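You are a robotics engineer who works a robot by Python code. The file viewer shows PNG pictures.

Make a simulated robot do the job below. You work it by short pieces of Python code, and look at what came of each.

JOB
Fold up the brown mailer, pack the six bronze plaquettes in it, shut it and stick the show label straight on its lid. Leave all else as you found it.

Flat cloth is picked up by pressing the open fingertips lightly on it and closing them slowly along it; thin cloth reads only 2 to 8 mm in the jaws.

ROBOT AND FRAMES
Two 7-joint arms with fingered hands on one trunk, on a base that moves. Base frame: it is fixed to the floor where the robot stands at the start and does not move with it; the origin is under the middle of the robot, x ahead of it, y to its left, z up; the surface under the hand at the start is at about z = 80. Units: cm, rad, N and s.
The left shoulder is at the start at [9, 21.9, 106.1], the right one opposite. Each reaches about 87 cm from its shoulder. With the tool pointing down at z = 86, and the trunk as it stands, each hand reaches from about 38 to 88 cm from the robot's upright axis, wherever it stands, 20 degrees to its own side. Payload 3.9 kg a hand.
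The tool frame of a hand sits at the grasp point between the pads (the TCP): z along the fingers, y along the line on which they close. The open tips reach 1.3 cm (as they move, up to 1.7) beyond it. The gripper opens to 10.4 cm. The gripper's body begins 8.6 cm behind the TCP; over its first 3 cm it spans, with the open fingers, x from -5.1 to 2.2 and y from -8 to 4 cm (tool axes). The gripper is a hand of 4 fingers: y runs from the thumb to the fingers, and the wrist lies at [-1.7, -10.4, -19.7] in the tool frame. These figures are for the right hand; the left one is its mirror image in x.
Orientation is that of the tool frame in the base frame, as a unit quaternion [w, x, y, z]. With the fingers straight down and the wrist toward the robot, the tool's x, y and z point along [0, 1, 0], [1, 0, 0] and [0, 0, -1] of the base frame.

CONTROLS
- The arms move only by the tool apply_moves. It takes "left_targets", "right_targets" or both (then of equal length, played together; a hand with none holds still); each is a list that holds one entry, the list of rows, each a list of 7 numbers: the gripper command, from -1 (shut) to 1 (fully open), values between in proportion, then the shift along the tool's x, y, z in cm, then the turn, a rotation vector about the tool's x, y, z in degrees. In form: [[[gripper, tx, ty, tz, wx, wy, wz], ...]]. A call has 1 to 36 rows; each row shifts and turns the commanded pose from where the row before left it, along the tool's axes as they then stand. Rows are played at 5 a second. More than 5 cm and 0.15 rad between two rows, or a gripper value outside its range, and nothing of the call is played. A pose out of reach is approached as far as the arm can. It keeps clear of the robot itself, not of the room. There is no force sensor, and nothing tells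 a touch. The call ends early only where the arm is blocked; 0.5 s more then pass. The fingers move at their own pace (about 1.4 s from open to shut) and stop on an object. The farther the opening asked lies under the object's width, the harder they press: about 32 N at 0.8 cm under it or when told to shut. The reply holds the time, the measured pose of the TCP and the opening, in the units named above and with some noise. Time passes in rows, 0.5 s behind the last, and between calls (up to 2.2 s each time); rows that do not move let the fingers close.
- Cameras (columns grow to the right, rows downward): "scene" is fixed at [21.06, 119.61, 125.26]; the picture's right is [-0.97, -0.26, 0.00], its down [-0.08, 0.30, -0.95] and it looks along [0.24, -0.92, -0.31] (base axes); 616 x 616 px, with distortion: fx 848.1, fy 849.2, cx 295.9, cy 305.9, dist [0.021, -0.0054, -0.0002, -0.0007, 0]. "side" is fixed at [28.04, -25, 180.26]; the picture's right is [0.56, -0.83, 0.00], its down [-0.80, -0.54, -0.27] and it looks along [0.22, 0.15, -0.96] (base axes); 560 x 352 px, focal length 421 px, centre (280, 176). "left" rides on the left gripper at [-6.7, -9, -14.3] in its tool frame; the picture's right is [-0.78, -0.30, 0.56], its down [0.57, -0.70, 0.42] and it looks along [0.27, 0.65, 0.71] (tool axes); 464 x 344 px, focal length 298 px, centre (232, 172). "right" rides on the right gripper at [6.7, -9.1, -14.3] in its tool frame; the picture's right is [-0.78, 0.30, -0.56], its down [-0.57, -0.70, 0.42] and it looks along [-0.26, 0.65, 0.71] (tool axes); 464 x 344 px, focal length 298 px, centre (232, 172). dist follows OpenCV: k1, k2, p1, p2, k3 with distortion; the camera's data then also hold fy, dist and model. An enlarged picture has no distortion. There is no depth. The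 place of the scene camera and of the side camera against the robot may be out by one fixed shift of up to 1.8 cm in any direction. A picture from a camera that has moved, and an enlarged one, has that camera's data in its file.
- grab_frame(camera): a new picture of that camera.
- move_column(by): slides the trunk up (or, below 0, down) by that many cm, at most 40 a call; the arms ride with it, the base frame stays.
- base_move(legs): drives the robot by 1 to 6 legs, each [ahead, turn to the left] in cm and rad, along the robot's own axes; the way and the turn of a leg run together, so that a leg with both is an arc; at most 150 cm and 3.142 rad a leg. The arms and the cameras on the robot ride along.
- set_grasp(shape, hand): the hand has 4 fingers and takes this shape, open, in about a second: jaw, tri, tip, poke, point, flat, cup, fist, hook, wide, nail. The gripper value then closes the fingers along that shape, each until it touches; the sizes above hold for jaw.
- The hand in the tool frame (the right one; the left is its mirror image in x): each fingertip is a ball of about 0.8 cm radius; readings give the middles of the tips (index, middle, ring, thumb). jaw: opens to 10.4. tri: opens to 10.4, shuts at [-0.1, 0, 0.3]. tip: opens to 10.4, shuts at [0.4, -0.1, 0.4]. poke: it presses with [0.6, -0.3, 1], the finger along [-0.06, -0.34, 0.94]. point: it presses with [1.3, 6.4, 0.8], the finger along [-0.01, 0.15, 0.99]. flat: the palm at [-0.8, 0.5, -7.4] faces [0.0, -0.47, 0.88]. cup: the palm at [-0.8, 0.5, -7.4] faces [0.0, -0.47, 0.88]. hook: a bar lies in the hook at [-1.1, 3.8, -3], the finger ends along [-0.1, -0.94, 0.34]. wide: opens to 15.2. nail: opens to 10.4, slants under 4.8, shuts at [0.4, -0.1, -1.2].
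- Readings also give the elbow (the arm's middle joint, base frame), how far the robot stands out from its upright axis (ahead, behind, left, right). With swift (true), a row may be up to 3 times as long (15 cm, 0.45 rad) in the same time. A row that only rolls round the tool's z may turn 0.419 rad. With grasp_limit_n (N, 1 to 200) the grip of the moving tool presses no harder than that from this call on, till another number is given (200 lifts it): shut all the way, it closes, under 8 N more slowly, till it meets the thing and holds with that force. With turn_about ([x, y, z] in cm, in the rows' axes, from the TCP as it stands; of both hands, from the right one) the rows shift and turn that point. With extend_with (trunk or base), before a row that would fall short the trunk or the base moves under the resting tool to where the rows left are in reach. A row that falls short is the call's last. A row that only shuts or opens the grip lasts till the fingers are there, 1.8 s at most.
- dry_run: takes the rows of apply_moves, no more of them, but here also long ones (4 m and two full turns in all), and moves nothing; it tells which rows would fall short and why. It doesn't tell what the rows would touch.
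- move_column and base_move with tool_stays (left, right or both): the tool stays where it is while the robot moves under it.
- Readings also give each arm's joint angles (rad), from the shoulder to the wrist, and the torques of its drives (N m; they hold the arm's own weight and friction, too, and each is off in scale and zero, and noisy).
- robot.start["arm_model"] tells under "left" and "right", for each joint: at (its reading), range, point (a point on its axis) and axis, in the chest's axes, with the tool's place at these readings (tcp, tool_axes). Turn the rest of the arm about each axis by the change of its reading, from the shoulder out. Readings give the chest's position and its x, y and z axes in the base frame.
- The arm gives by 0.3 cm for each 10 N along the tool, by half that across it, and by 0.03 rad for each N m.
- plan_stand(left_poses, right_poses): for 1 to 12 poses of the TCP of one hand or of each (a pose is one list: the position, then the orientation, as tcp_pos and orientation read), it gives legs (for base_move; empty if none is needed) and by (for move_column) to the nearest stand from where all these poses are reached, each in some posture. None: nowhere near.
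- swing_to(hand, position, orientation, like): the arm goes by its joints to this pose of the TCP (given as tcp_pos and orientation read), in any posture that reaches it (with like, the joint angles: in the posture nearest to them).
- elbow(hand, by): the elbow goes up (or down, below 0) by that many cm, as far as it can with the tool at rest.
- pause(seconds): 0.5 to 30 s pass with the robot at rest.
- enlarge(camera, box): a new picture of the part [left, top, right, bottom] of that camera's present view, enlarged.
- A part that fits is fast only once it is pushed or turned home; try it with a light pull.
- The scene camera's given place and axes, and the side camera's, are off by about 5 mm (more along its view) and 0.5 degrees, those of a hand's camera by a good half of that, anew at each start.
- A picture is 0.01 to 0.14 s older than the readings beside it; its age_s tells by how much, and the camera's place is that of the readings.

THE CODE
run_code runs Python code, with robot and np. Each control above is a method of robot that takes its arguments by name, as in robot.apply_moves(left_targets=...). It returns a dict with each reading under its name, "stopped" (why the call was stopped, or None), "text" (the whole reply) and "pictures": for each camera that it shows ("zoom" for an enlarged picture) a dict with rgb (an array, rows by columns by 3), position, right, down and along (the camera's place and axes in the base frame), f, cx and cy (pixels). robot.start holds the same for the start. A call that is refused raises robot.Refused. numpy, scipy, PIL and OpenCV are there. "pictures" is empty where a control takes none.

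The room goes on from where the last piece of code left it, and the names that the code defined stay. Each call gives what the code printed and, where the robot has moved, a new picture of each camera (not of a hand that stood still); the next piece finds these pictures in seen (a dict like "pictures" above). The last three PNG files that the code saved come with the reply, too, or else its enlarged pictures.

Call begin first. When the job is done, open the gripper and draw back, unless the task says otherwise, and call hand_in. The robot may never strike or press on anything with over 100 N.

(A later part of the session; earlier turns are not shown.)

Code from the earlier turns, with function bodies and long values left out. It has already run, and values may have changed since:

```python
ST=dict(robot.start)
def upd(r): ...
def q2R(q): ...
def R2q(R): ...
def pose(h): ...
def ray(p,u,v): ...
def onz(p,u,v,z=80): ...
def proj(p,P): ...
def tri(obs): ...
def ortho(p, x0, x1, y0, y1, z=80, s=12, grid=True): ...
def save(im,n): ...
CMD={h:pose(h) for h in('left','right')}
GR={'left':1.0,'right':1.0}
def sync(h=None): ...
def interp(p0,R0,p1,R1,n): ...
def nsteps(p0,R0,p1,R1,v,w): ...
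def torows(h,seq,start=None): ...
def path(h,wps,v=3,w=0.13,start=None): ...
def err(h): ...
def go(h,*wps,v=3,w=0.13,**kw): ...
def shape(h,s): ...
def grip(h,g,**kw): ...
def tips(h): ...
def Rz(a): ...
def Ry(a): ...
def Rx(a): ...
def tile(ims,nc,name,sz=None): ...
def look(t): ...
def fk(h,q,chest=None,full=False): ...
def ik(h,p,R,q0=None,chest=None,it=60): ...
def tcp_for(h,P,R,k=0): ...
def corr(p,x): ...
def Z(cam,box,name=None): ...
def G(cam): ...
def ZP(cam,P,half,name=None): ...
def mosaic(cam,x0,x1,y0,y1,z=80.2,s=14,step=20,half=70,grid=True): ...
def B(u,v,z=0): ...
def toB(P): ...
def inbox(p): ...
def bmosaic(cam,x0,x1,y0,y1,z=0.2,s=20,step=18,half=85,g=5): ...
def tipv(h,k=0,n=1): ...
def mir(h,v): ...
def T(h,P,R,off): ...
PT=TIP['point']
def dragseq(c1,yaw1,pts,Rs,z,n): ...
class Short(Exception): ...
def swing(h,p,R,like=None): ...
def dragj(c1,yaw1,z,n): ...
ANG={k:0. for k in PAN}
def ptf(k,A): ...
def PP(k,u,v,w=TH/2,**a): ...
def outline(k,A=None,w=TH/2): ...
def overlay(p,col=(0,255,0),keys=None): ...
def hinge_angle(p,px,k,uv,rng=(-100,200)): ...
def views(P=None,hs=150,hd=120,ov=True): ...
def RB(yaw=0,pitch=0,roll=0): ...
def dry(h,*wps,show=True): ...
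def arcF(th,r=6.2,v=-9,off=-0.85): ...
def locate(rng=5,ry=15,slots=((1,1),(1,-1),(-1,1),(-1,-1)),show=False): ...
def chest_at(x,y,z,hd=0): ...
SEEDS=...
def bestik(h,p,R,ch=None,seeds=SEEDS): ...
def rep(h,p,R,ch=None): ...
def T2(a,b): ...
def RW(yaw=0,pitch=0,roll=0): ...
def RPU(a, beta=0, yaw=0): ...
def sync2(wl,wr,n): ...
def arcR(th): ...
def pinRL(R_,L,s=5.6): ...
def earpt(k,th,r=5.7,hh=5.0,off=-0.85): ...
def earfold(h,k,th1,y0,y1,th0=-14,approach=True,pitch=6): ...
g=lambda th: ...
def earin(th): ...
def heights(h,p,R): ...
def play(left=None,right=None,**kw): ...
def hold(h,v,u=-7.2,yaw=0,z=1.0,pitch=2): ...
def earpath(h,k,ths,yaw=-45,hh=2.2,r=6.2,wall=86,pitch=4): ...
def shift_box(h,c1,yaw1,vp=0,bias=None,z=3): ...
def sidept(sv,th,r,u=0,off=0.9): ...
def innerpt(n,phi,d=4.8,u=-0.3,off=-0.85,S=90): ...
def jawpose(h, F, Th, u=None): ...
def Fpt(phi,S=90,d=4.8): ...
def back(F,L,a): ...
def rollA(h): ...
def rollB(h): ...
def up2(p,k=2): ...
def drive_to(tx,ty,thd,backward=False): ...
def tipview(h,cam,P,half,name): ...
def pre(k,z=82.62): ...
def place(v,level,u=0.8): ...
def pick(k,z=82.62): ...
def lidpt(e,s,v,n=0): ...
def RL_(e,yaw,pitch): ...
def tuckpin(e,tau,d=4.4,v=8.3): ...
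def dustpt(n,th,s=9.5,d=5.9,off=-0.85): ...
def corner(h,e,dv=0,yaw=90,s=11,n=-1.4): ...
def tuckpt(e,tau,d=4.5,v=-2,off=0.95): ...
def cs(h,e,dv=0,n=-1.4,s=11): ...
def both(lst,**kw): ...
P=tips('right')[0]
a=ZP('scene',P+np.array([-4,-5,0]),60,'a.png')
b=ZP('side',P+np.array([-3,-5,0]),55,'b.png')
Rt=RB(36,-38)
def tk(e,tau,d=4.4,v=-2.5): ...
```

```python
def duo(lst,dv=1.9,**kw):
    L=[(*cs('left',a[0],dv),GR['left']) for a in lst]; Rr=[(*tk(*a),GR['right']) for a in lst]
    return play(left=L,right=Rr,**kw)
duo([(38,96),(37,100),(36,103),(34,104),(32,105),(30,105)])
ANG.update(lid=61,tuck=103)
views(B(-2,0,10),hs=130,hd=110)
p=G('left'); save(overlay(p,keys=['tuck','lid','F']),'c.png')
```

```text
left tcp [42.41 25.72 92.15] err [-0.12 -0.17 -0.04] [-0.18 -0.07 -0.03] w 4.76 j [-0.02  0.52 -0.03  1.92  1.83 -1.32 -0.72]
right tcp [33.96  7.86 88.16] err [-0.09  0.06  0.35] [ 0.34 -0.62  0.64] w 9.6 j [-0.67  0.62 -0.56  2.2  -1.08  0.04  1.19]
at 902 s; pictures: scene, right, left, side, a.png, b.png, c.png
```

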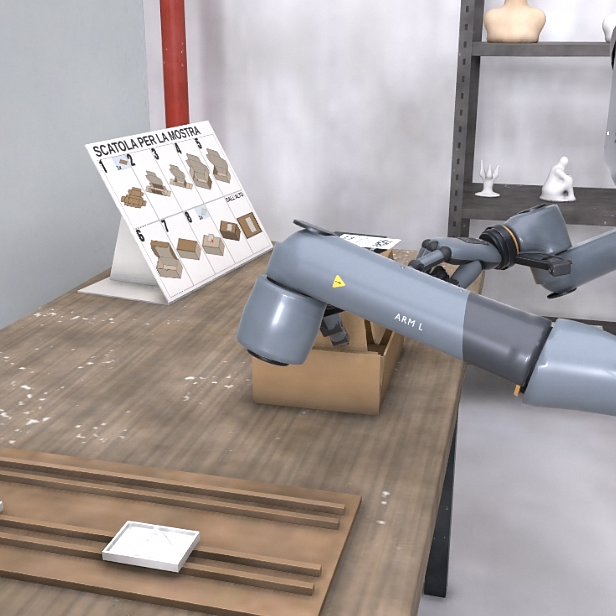

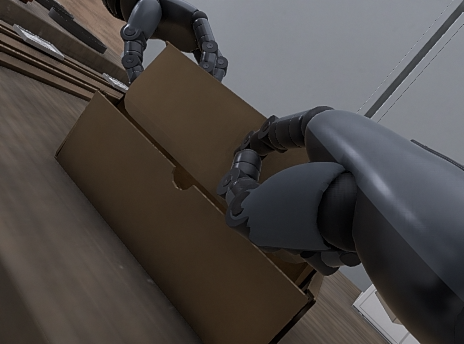

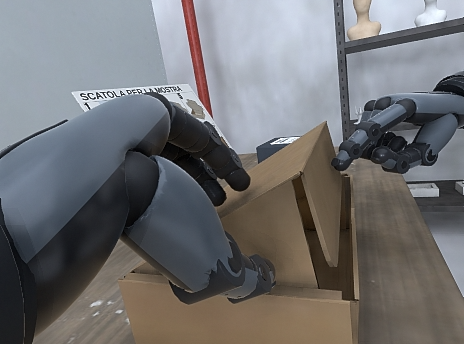

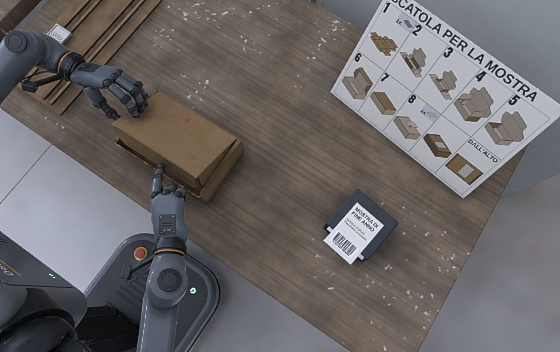

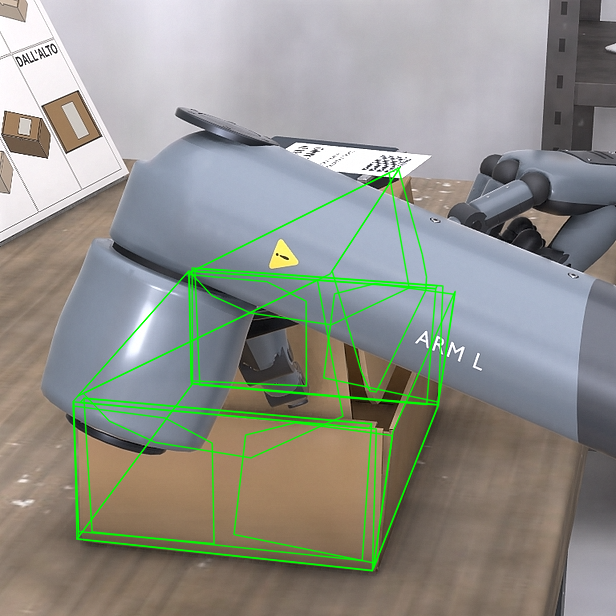

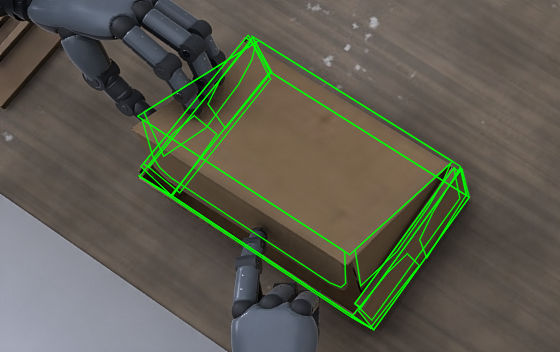

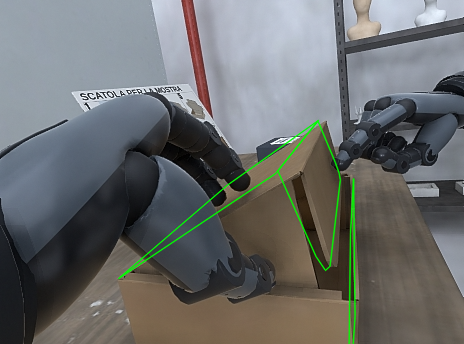

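```python
duo([(28,105,4.3),(26,105,4.1),(24,105,3.9),(22,104,3.6)])
p=G('left'); save(p['rgb'],'c.png')
P=tips('right')[0]
go('right',(CMD['right'][0]+np.array([-1.0,0,0.3]),),(CMD['right'][0]+np.array([-3,-1,2]),),v=0.7)
ANG.update(lid=69,tuck=98)
views(B(-2,0,10),hs=130,hd=110,ov=False)
```

```text
left tcp [42.02 25.74 90.74] err [-0.02 -0.15  0.02] [-0.19  0.    0.24] w 4.92 j [-0.07  0.49 -0.02  1.93  1.82 -1.31 -0.89]
right tcp [33.57  7.91 86.6 ] err [-0.14  0.11  0.17] [ 0.13 -0.31  0.43] w 0.01 j [-0.7   0.56 -0.55  2.15 -1.08  0.1   1.15]
right tcp [30.95  6.88 88.66] err [0.24 0.08 0.23] [-0.01  0.13  0.15] w 9.61 j [-0.83  0.58 -0.51  2.26 -1.09  0.12  1.11]
at 905 s; pictures: scene, right, left, side, c.png, a.png, b.png
```

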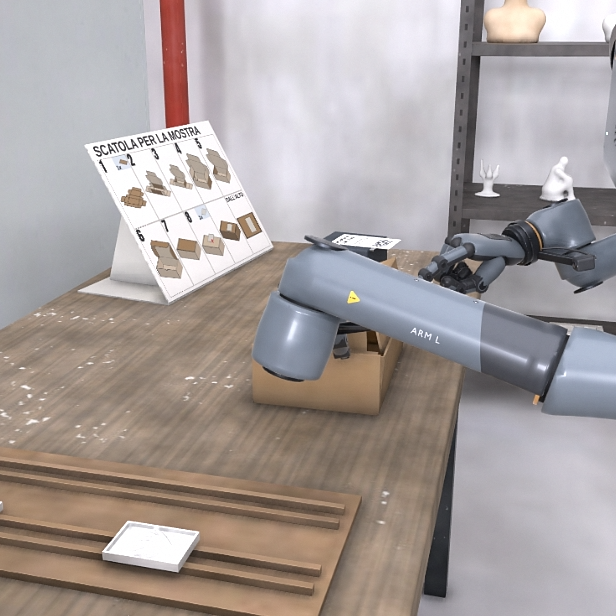

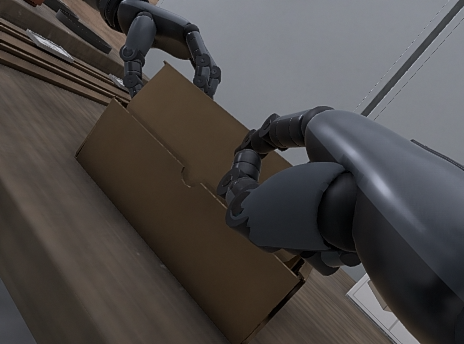

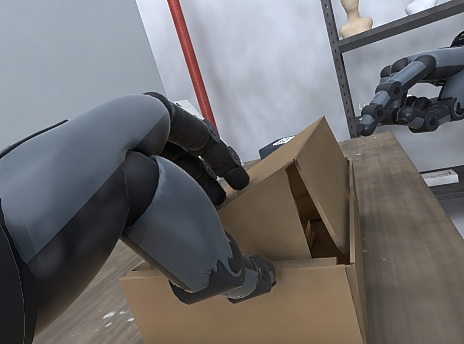

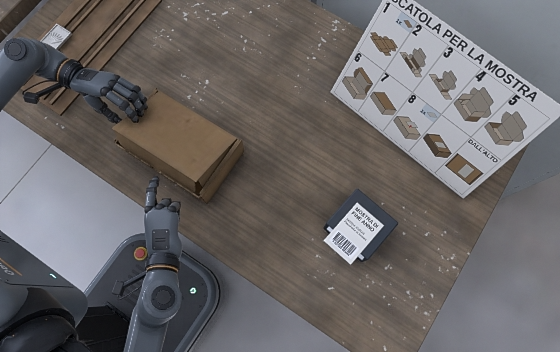

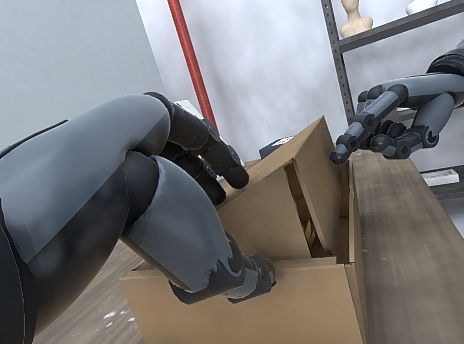

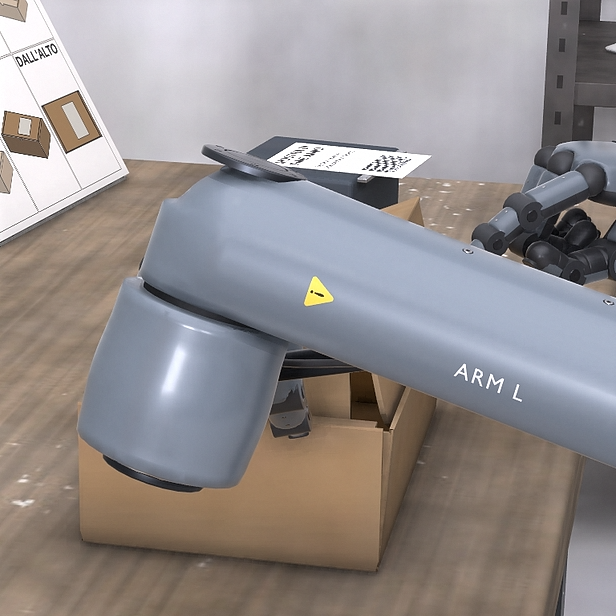

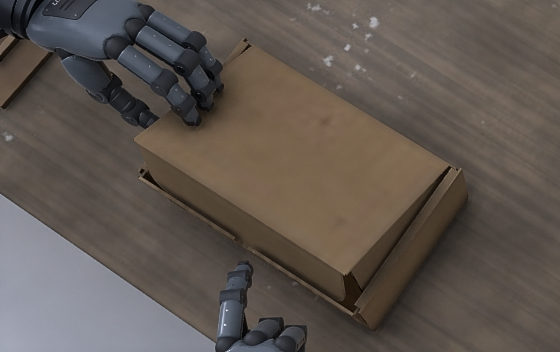

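```python
go('left',*[cs('left',e,1.9) for e in (20,18,16,14)],v=0.6)
go('right',(B(-12,-14,17),RB(55,-35)),v=3)
shape('right','jaw'); grip('right',-1,quiet=True)
Rpr=RB(75,-12)
print(rep('right',B(-5,-1.5,9),Rpr))
go('right',(B(-6,-6,17),Rpr),(B(-5,-1.5,15),Rpr),v=2.5)
print(np.array([toB(t) for t in tips('right')]).round(1))
ANG.update(lid=77,tuck=95)
views(B(-2,0,10),hs=130,hd=110,ov=False)
```

```text
left tcp [41.83 25.74 89.39] err [ 0.08 -0.15  0.19] [-0.38  0.04  0.26] w 4.79 j [-0.11  0.45 -0.01  1.93  1.82 -1.3  -1.07]
right tcp [32.84  0.3  97.08] err [-0.06  0.04  0.08] [-0.08  0.08 -0.2 ] w 9.61 j [-0.75  1.14 -0.09  2.37 -0.85  0.38  1.49]
r q=[ 0.22  0.8  -0.73  2.29  0.98 -0.95 -0.3 ] e=0.0,0 m=0.23
right tcp [39.85 12.91 95.16] err [-0.01  0.13  0.16] [ 0.05  0.06 -0.1 ] w 0.01 j [ 0.72  1.16 -1.01  2.05 -1.55  0.63  2.63]
[[-5.6 -0.9 14.8]
 [-3.8 -1.3 14.9]
 [-1.9 -1.7 15.2]
 [-4.9 -1.6 15. ]]
at 915 s; pictures: scene, right, left, side, a.png, b.png
```

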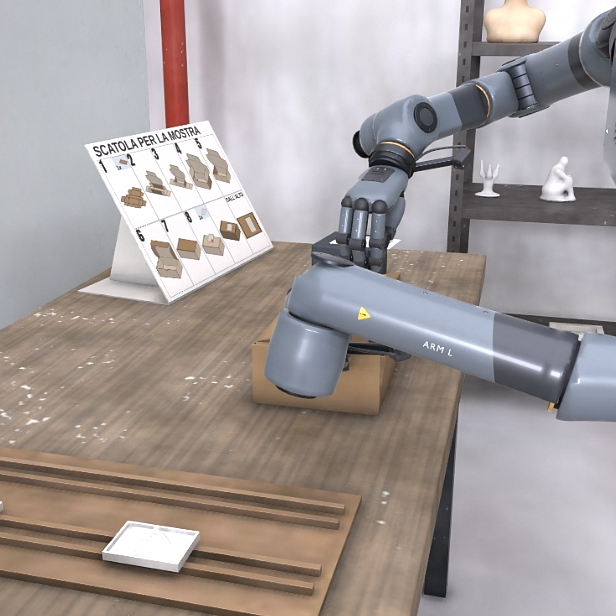

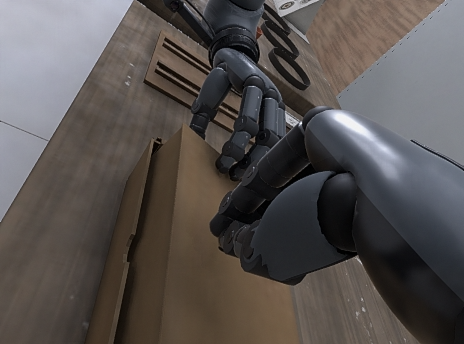

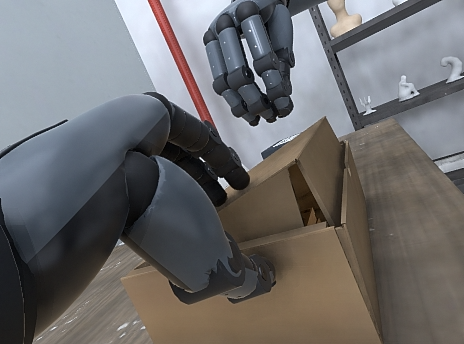

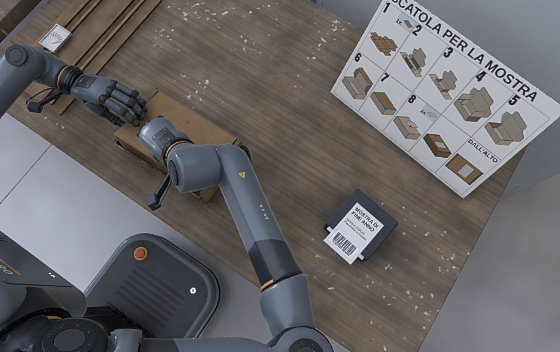

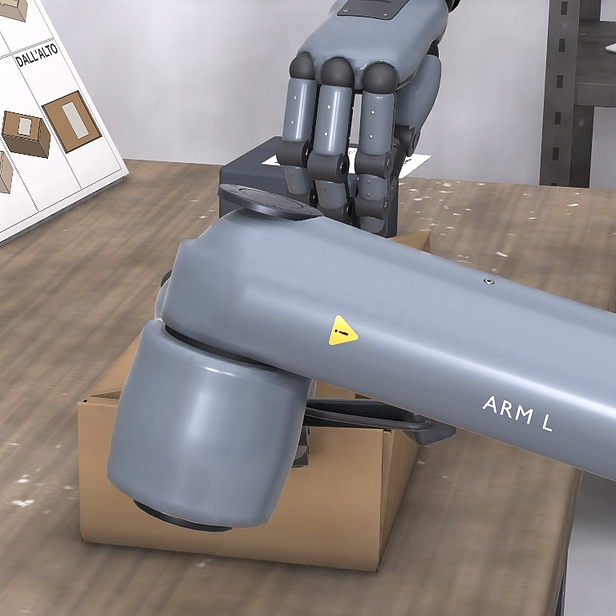

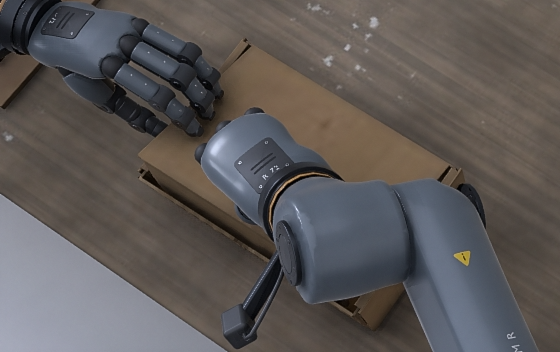

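```python
go('right',(B(-5,-1.5,12.2),Rpr),v=0.7)
go('left',cs('left',15,3,-0.6),cs('left',16,7,2),(B(-6,26,26),RB(-65,-35)),(B(-10,28,34),RB(-50,-25)),v=2.5)
go('right',(B(-5.2,-1.5,9.8),Rpr),v=0.35)
print(np.array([toB(t) for t in tips('right')]).round(2))
ANG.update(lid=88,tuck=91)
views(B(-2,0,6),hs=110,hd=90,ov=False)
```

```text
right tcp [39.99 12.73 92.35] err [ 0.13 -0.05  0.15] [ 0.15 -0.07 -0.11] w 0.01 j [ 0.68  1.12 -1.04  2.01 -1.57  0.59  2.57]
left tcp [ 34.89  42.26 114.04] err [ 0.14 -0.    0.04] [-0.25 -0.27  0.1 ] w 4.76 j [-1.13  1.21  1.33  2.5   2.42 -0.83 -0.71]
right tcp [39.69 12.66 89.96] err [ 0.03 -0.12  0.16] [ 0.05  0.06 -0.1 ] w 0.01 j [ 0.65  1.11 -1.05  1.99 -1.58  0.58  2.54]
[[-5.73 -1.01  9.69]
 [-3.98 -1.58  9.71]
 [-2.07 -1.92  9.98]
 [-5.   -1.66  9.84]]
at 923 s; pictures: scene, right, left, side, a.png, b.png
```

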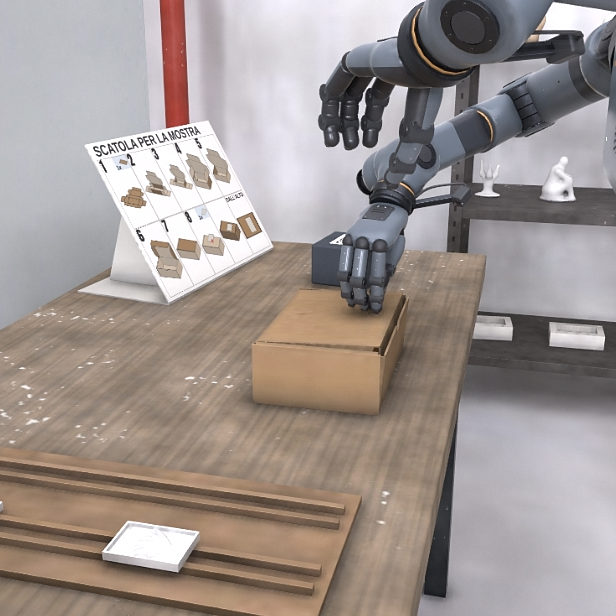

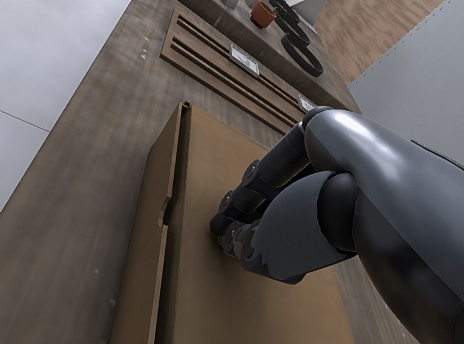

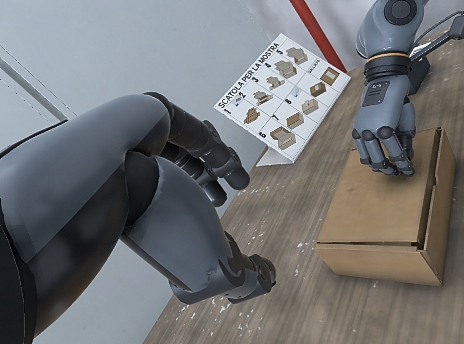

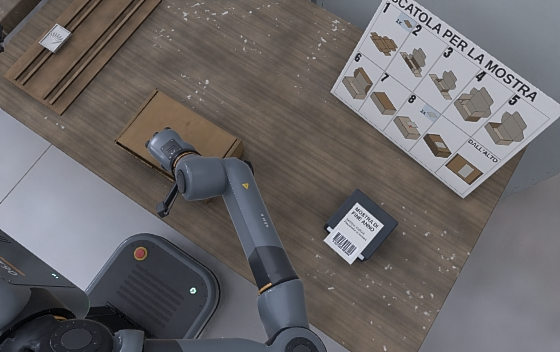

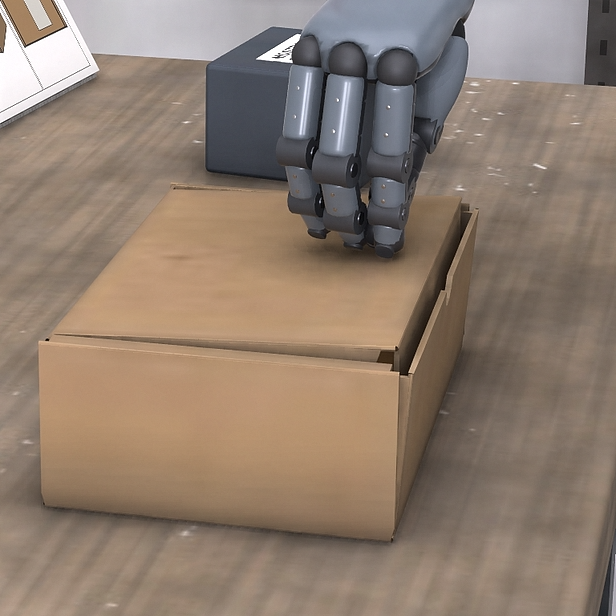

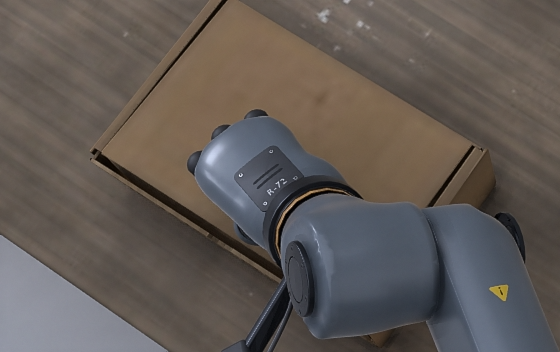

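```python
go('right',(B(-5.2,-1.5,8.85),Rpr),v=0.25)
print(np.array([toB(t) for t in tips('right')]).round(2), ST.get('right_joint torques'))
views(B(-2,0,6),hs=110,hd=90,ov=False)
```

```text
right tcp [39.68 12.76 89.1 ] err [ 0.02 -0.02  0.25] [ 0.15 -0.07 -0.11] w 0.01 j [ 0.64  1.1  -1.06  1.97 -1.59  0.57  2.53]
[[-5.73 -0.91  8.83]
 [-3.99 -1.44  8.7 ]
 [-2.08 -1.82  9.13]
 [-5.11 -1.51  8.84]] [9.25, 3.87, 5.25, 5.59, 0.51, -0.27, -0.01]
at 925 s; pictures: scene, right, side, a.png, b.png
```

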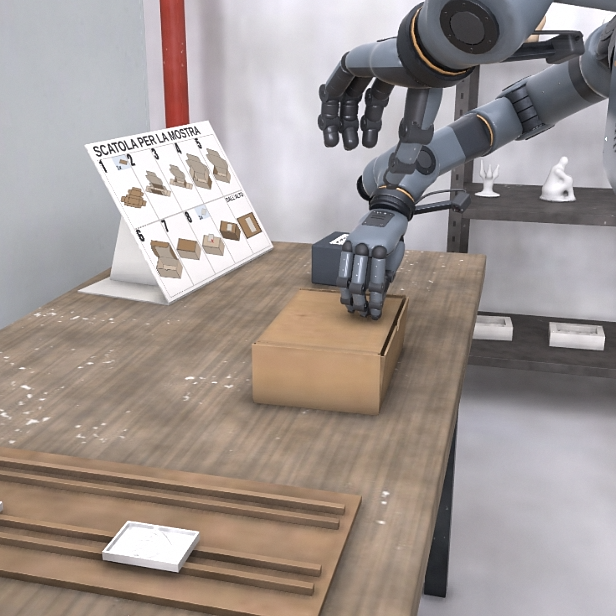

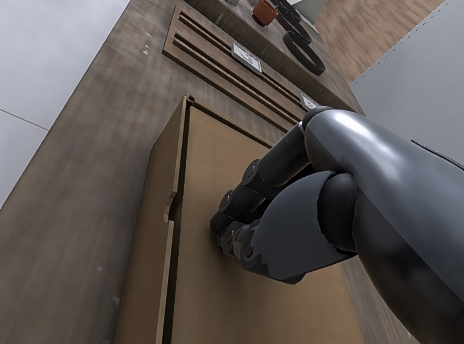

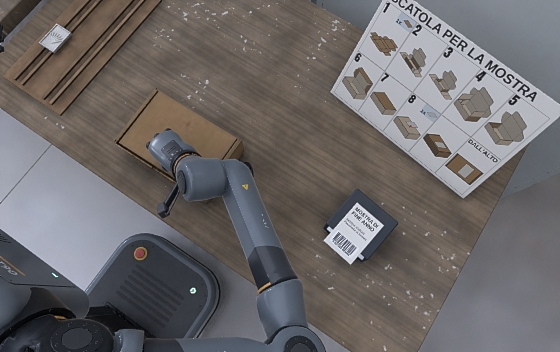

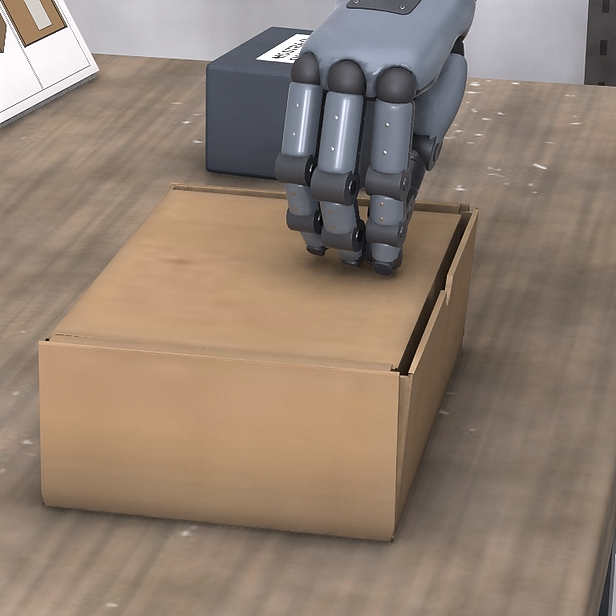

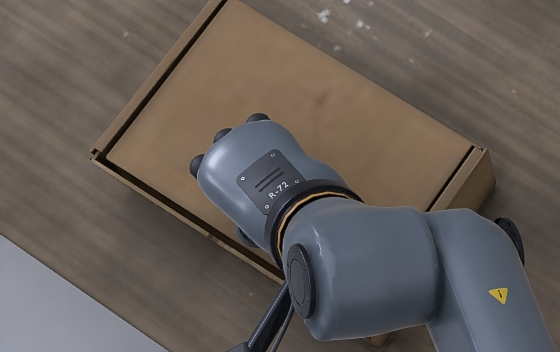

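```python
go('right',(B(-5.2,-1.5,10.5),Rpr),v=0.5)
go('right',(B(-7,-10,18),RB(65,-20)),(B(-8,-22,24),RB(40,-20)),v=3)
upd(robot.pause(seconds=3))
ANG.update(lid=91,tuck=88)
views(B(0,0,5),hs=105,hd=80,ov=False)
```

```text
right tcp [39.71 12.86 90.76] err [0.05 0.08 0.26] [ 0.03 -0.07  0.  ] w 0.01 j [ 0.66  1.11 -1.04  2.   -1.58  0.59  2.56]
right tcp [ 37.14  -7.78 103.95] err [ 0.21 -0.05 -0.05] [-0.09 -0.06 -0.07] w 0.01 j [-1.02  1.4   0.66  2.38 -1.19  0.43  2.47]
at 932 s; pictures: scene, right, side, a.png, b.png
```

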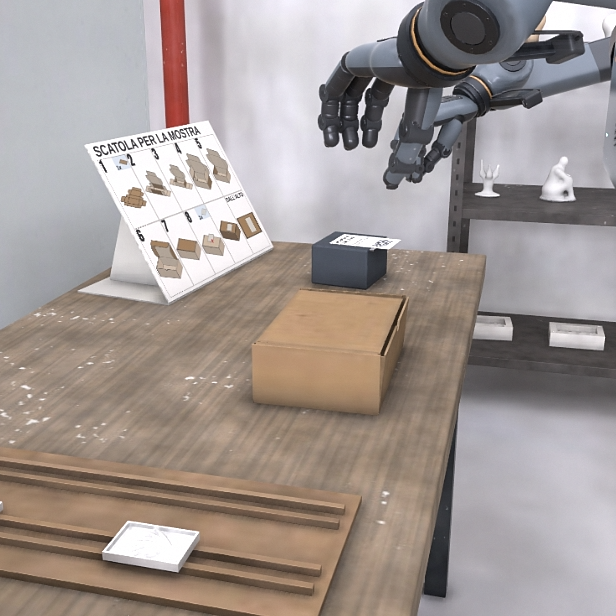

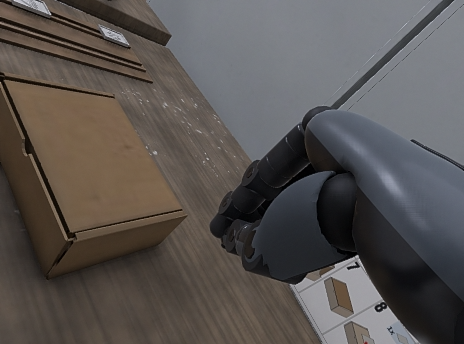

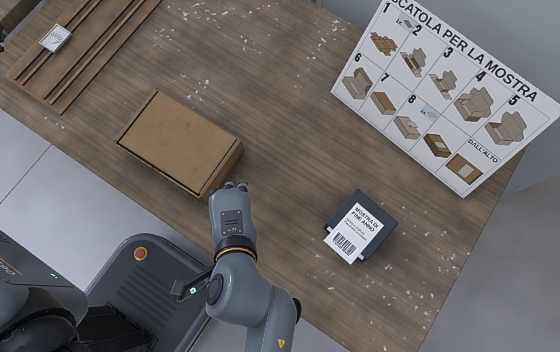

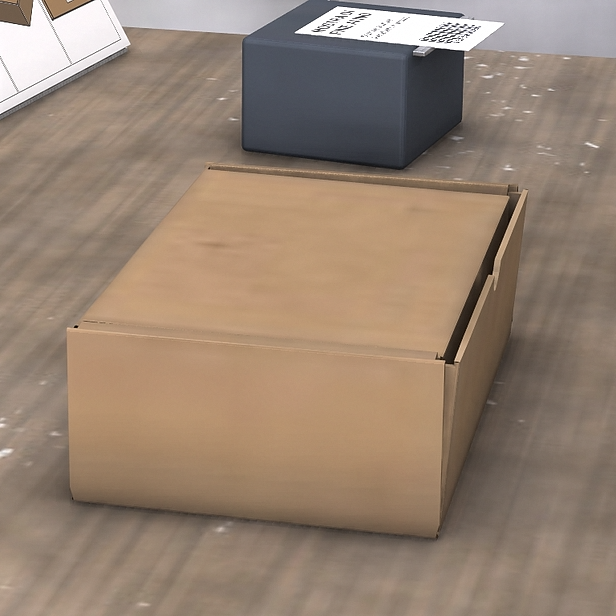

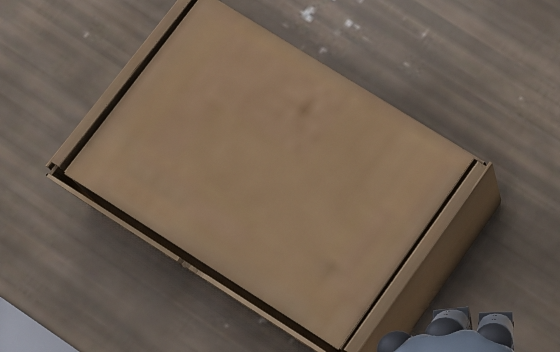

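```python
a=Z('side',[400,110,510,179+20],'a.png')
b=Z('side',[305,185,425,270],'b.png')
c=Z('scene',[305,200,411,306],'c.png')
```

```text
at 932 s; pictures: a.png, b.png, c.png
```

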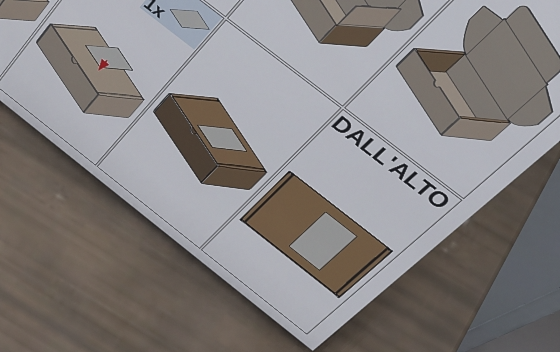

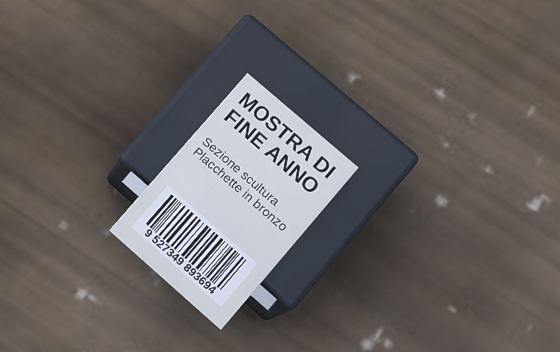

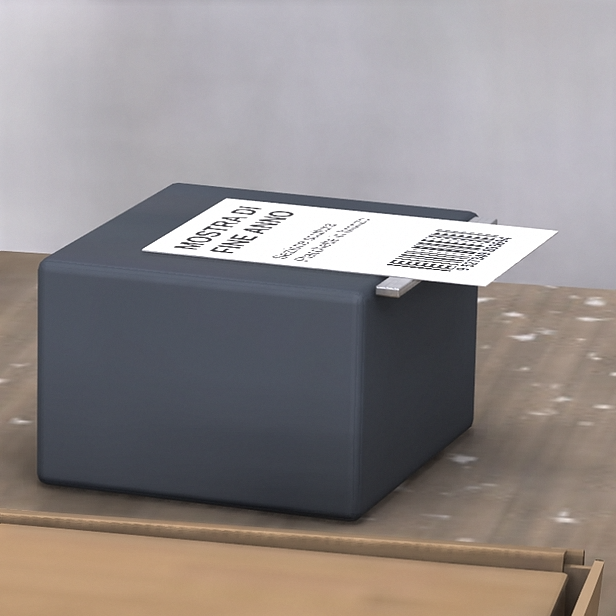

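```python
LC={}
for n,s,d in(('farL',(141,250.5),(247,73)),('farR',(222,199),(359,168)),('nearR',(559,231),(222,330)),('nearL',(488,285.5),(110,232))):
    P,e=tri([(c,*s),(b,*d)]); LC[n]=P; print(n,P.round(2),np.round(e,2))
print('bar',tri([(c,399,290),(b,122,182)]),tri([(c,376,287),(b,131,171)]))
print(np.linalg.norm(LC['farL']-LC['farR']),np.linalg.norm(LC['nearL']-LC['nearR']),np.linalg.norm(LC['farL']-LC['nearL']),np.linalg.norm(LC['farR']-LC['nearR']))
d=(LC['farL']+LC['farR']-LC['nearL']-LC['nearR'])/2; print(np.degrees(np.arctan2(d[1],d[0])))
d=(LC['farL']-LC['farR']+LC['nearL']-LC['nearR'])/2; print(np.degrees(np.arctan2(d[1],d[0]))-90)
save(ortho(b,40,62,-44,-22,z=np.mean([p[2] for p in LC.values()]),s=28),'a.png')
```

```text
farL [ 55.05 -28.    87.42] [0.13 0.13]
farR [ 53.96 -35.59  87.39] [0.2 0.2]
nearR [ 42.6  -33.87  87.41] [0.12 0.12]
nearL [ 43.71 -26.36  87.4 ] [0.13 0.13]
bar (array([ 46.33, -25.49,  87.31]), [np.float64(0.13387893134664242), np.float64(0.1338789313466386)]) (array([ 47.07, -25.58,  87.33]), [np.float64(0.12206143515131222), np.float64(0.1220614351513319)])
7.667984436291888 7.593736586510186 11.459410702325323 11.488366931089962
-8.428880889810008
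-8.259976101134342
at 932 s; pictures: a.png
```

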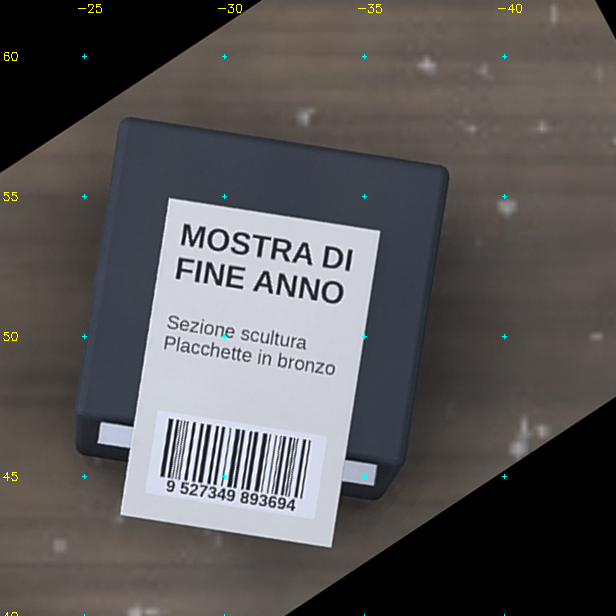

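```python
LYAW=-8.35; LCEN=np.mean(list(LC.values()),0); LL=11.47; LW=7.63
ax=Rz(LYAW)@np.array([1.,0,0]); ay=Rz(LYAW)@np.array([0,1.,0])
RU0=np.array([[0,0,1.],[-1,0,0],[0,-1,0]])
def RU(yaw,beta,roll=0): return Rz(yaw)@Ry(beta)@Rx(roll)@RU0
print(RU(0,20), np.linalg.det(RU0))
Ppick=LCEN-ax*(LL/2-0.85)
Pplace=B(-4.3,0,11.6)
seeds=SEEDS+[[0.2,0.6,-0.3,1.8,-2.0,-0.8,-0.5],[0.2,0.6,-0.3,1.8,2.0,0.8,0.5],[0.2,.6,-.3,1.8,-1,.8,-2],[0.2,.6,-.3,1.8,1,-.8,2],[0.2,.6,-.3,1.8,0,.8,-2.5],[0.2,.6,-.3,1.8,-2.5,.5,0]]
for x,y,z in((-10,0,123),(-15,0,123),(-15,10,123),(-15,-8,123),(-15,25,123),(-15,0,113)):
    ch=chest_at(x,y,z); print('--',x,y,z)
    for nm,p,R in(('pick',Ppick,RU(LYAW,0)),('place',Pplace,RU(0.2,20))):
        o=sorted([ik('right',p,R,s,ch,40) for s in seeds],key=lambda r:-(min(r[3],.7)-r[1]-r[2]*.2))
        for r in o[:2]: print(nm,r[0].round(2),round(r[1],1),round(r[3],2))
```

```text
[[ 0.   -0.34  0.94]
 [-1.    0.    0.  ]
 [ 0.   -0.94 -0.34]] 1.0
-- -10 0 123
pick [-0.2   0.75 -0.52  2.01 -0.31 -0.85 -2.  ] 0.0 0.5
pick [-0.12  0.92 -0.65  2.02 -0.31 -0.87 -1.79] 0.0 0.5
place [ 1.39  0.2  -1.68  1.72  0.74 -1.42 -1.15] 0.0 0.59
place [ 1.38  0.2  -1.68  1.72  0.73 -1.42 -1.15] 0.0 0.59
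-- -15 0 123
pick [-0.03  0.74 -0.56  1.88 -0.22 -0.86 -2.01] 0.0 0.63
pick [ 0.05  0.9  -0.7   1.89 -0.22 -0.86 -1.81] 0.0 0.62
place [ 1.37  0.19 -1.64  1.57  0.74 -1.35 -1.28] 0.0 0.59
place [ 1.36  0.19 -1.64  1.57  0.74 -1.35 -1.28] 0.0 0.59
-- -15 10 123
pick [ 0.13  1.27 -0.84  1.81 -0.21 -0.6  -1.47] 0.0 0.7
pick [ 0.2   1.32 -0.95  1.81 -0.24 -0.6  -1.37] 0.0 0.71
place [ 1.24  0.52 -1.61  1.88  0.61 -1.37 -1.32] 0.0 0.64
place [ 1.24  0.52 -1.62  1.88  0.61 -1.37 -1.32] 0.0 0.64
-- -15 -8 123
pick [ 0.01  0.51 -0.63  1.85 -0.37 -0.99 -2.06] 0.0 0.66
pick [ 0.07  0.62 -0.71  1.86 -0.34 -1.01 -1.94] 0.0 0.65
place [ 1.44 -0.1  -1.64  1.21  0.85 -1.29 -1.33] 0.0 0.3
place [ 1.44 -0.1  -1.64  1.21  0.85 -1.29 -1.33] 0.0 0.3
-- -15 25 123
pick [-0.09  1.14 -0.19  1.33 -1.85  0.29 -0.11] 0.0 1.01
pick [ 0.12  1.41 -0.82  1.4  -0.73 -0.11 -0.82] 0.0 1.12
place [ 0.39  0.63 -0.9   2.09  0.19 -1.5  -2.03] 0.0 0.43
place [ 0.41  0.65 -0.91  2.09  0.2  -1.5  -2.01] 0.0 0.42
-- -15 0 113
pick [ 0.05  0.95 -0.53  2.14  0.01 -1.07 -2.01] 0.0 0.37
pick [ 0.12  1.08 -0.62  2.15  0.02 -1.05 -1.88] 0.0 0.36
place [ 1.66  0.27 -1.45  1.38 -2.05  1.35  1.53] 0.0 0.66
place [ 1.62  0.3  -1.58  1.72  0.99 -1.39 -1.27] 0.0 0.62
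at 932 s; pictures: none, as the robot has not moved
```

```python
r=upd(robot.base_move(legs=[[-13,0]])); sync(); print(r['stopped'],ST['robot x, y, heading'],ST['chest position'])
swing('left',np.array([34,48,106.]),RB(-45,-20))
s=ZP('scene',B(-7,0,6),55); d=ZP('side',B(-5,0,8),60)
save(s['rgb'],'a.png'); save(overlay(s,keys=['F','lid','Sl','base']),'b.png'); save(overlay(d,keys=['F','lid','Sl','Sr']),'c.png')
```

```text
None [-14.52, 13.77, 0.003] [-14.14, 13.73, 122.85]
left swing None [ 0.11  0.09 -0.11] [-0.1   0.04 -0.06] [-0.271, 1.131, 0.464, 2.168, 1.768, -1.051, -0.513]
at 935 s; pictures: scene, right, left, side, a.png, b.png, c.png
```

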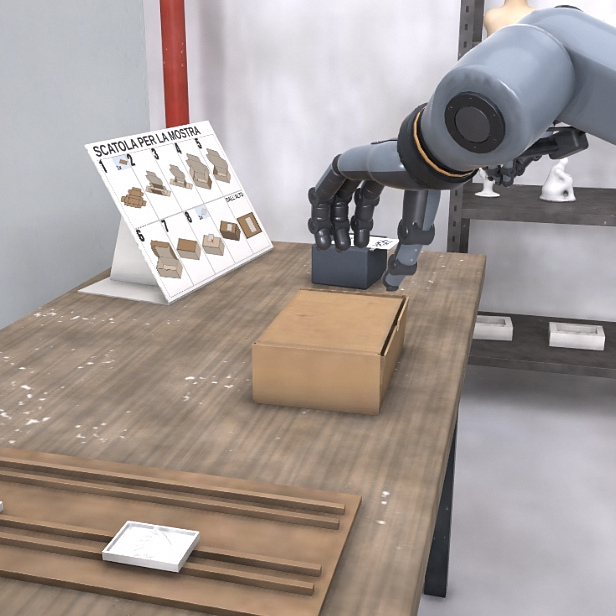

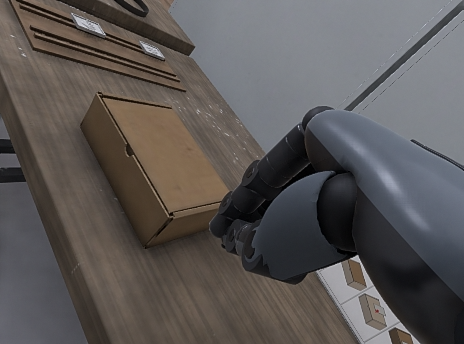

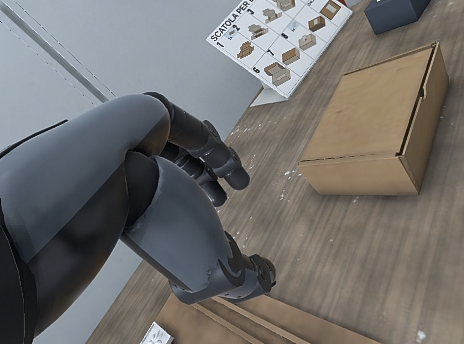

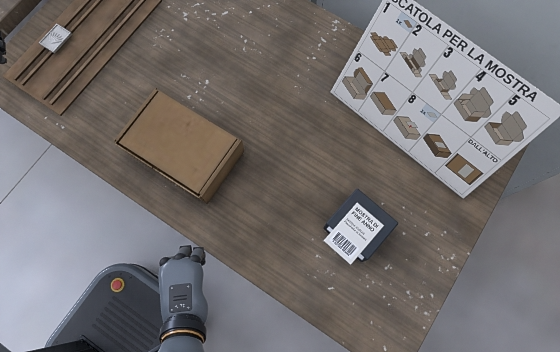

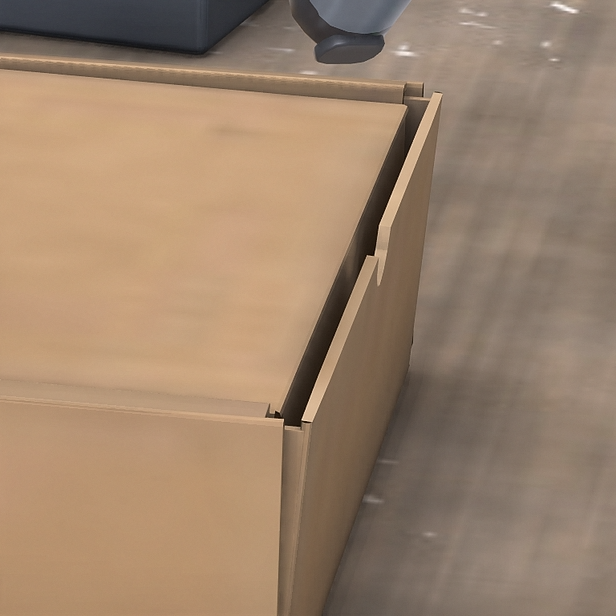

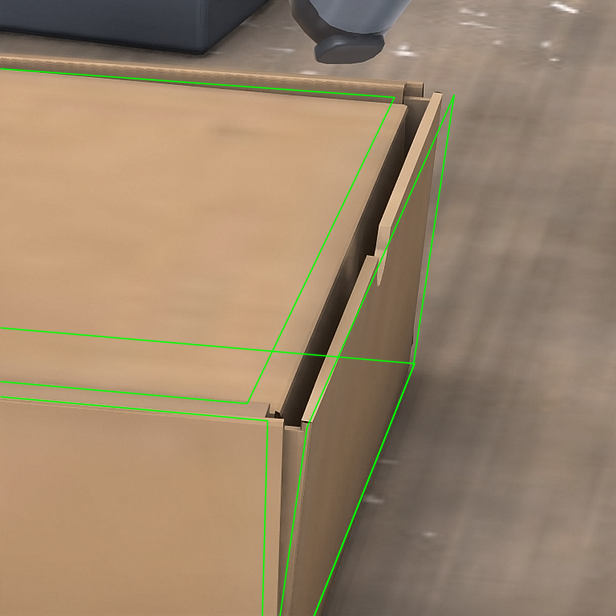

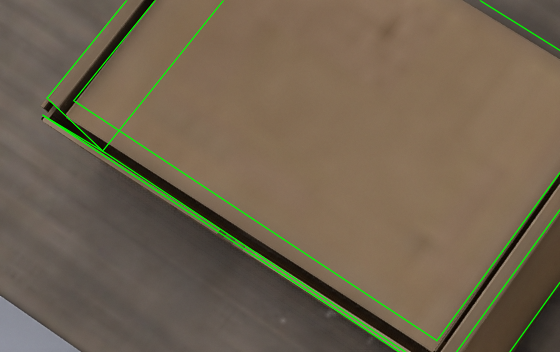

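```python
Rf=RB(1,-50)
print(rep('right',B(-10,-3,6.5),Rf))
swing('right',B(-15,-6,17),Rf,like=ik('right',B(-15,-6,17),Rf,[0.3,0.5,-0.8,1.8,-0.3,-0.8,0.5])[0])
go('right',(B(-11.6,-2.5,6.6),Rf),v=2.5)
print(np.array([toB(t) for t in tips('right')]).round(2))
go('right',(B(-9.75,-2.5,6.6),Rf),v=0.3)
print(np.array([toB(t) for t in tips('right')]).round(2))
s=ZP('scene',B(-7,0,6),55); save(s['rgb'],'a.png')
```

```text
r q=[-0.19  0.29 -0.79  1.71 -1.63 -0.75  1.8 ] e=0.0,0 m=0.69
right swing None [0.03 0.05 0.09] [0.04 0.35 0.25] [-0.347, 0.408, -0.826, 2.166, -1.403, -0.789, 1.426]
right tcp [33.21 11.86 86.63] err [-0.05  0.1   0.03] [ 0.04 -0.01  0.25] w 0.01 j [-0.18  0.33 -0.85  1.74 -1.6  -0.81  1.8 ]
[[-11.17  -1.7    6.55]
 [-11.06  -3.47   6.71]
 [-11.19  -5.46   6.97]
 [-11.58  -2.63   6.66]]
right tcp [34.96 11.86 86.66] err [-0.15  0.09  0.06] [-0.07 -0.05  0.11] w 0.01 j [-0.15  0.31 -0.83  1.71 -1.58 -0.8   1.79]
[[-9.42 -1.71  6.58]
 [-9.32 -3.47  6.74]
 [-9.45 -5.47  7.  ]
 [-9.83 -2.63  6.69]]
at 941 s; pictures: scene, right, side, a.png
```

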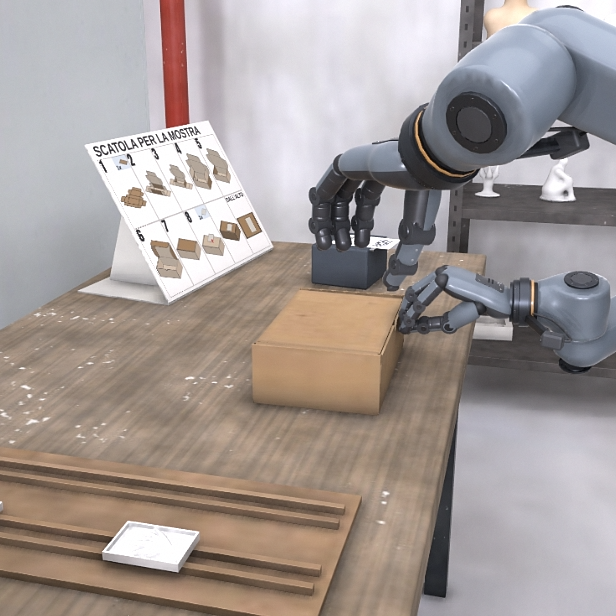

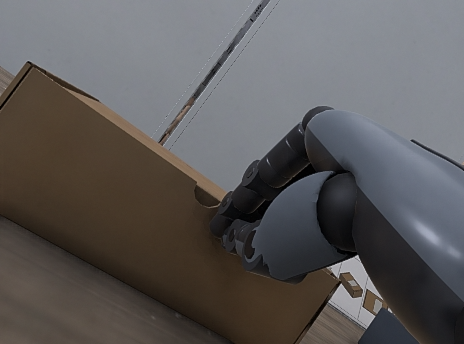

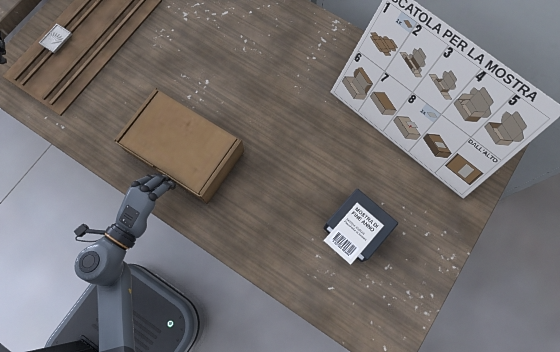

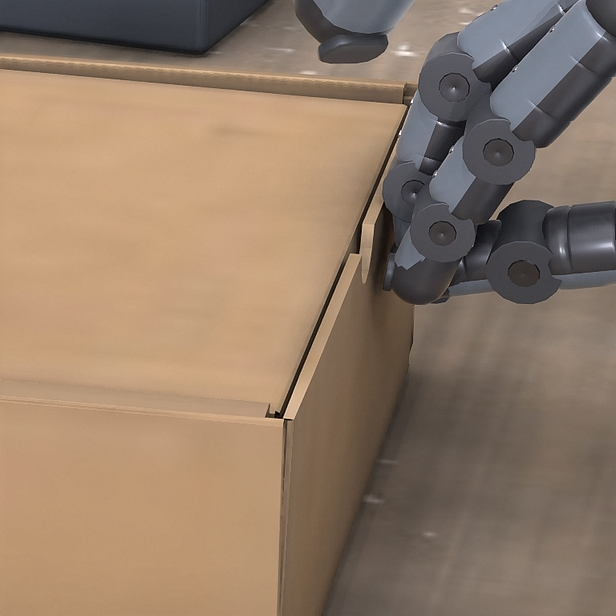

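```python
go('right',(B(-11.3,-2.5,6.6),Rf),v=0.4)
go('right',(B(-15,-8,14),Rf),(B(-14,-30,22),Rf),v=3)
s=ZP('scene',B(-7,0,6),55); save(s['rgb'],'a.png')
```

```text
right tcp [33.53 11.98 86.7 ] err [-0.03  0.22  0.1 ] [-0.07 -0.05  0.11] w 0.01 j [-0.18  0.33 -0.85  1.74 -1.6  -0.81  1.79]
right tcp [ 31.14 -15.98 101.91] err [ 0.19 -0.23 -0.09] [0.08 0.24 0.36] w 0.01 j [-0.75  0.91  0.03  2.31 -1.23 -0.35  2.01]
at 945 s; pictures: scene, right, side, a.png
```

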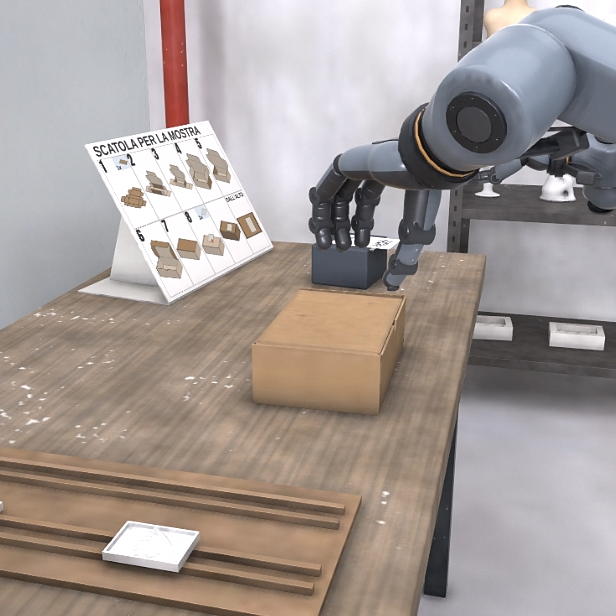

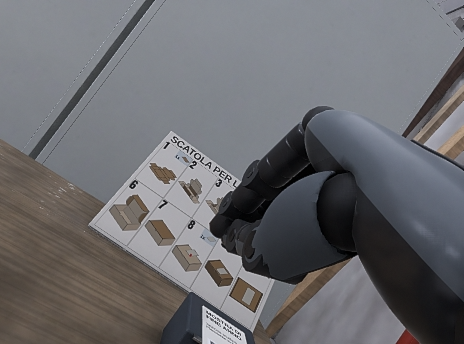

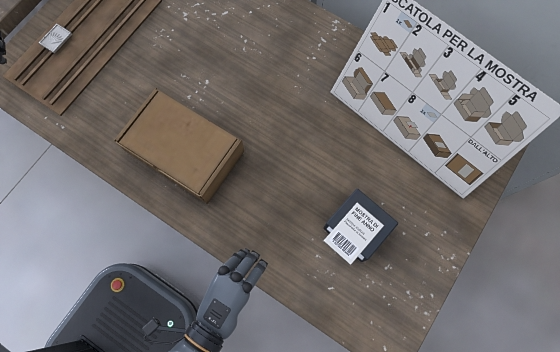

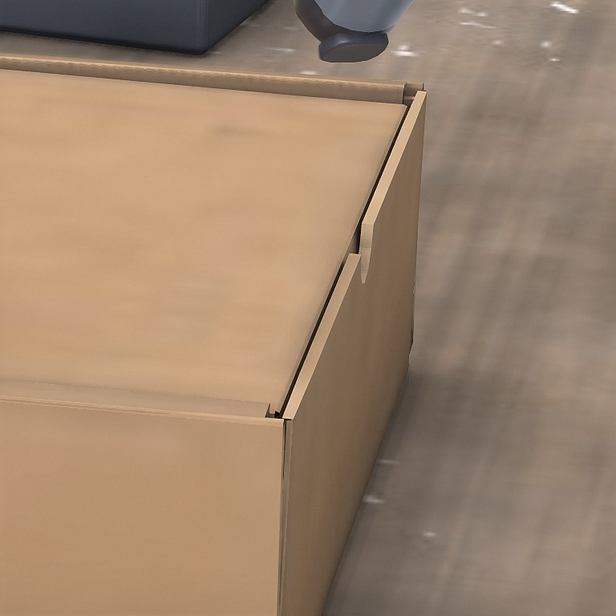

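```python
go('left',(np.array([30,50,114.]),),v=3,quiet=True)
ANG.update(F=89.5)
im=bmosaic('side',-11,11,-15,15,z=8.0,s=30,step=40,half=85); save(im,'a.png')
d=ZP('side',B(0,0,8),80); save(d['rgb'],'b.png'); s=ZP('scene',B(0,0,6),90); save(s['rgb'],'c.png')
```

```text
at 947 s; pictures: scene, left, side, a.png, b.png, c.png
```

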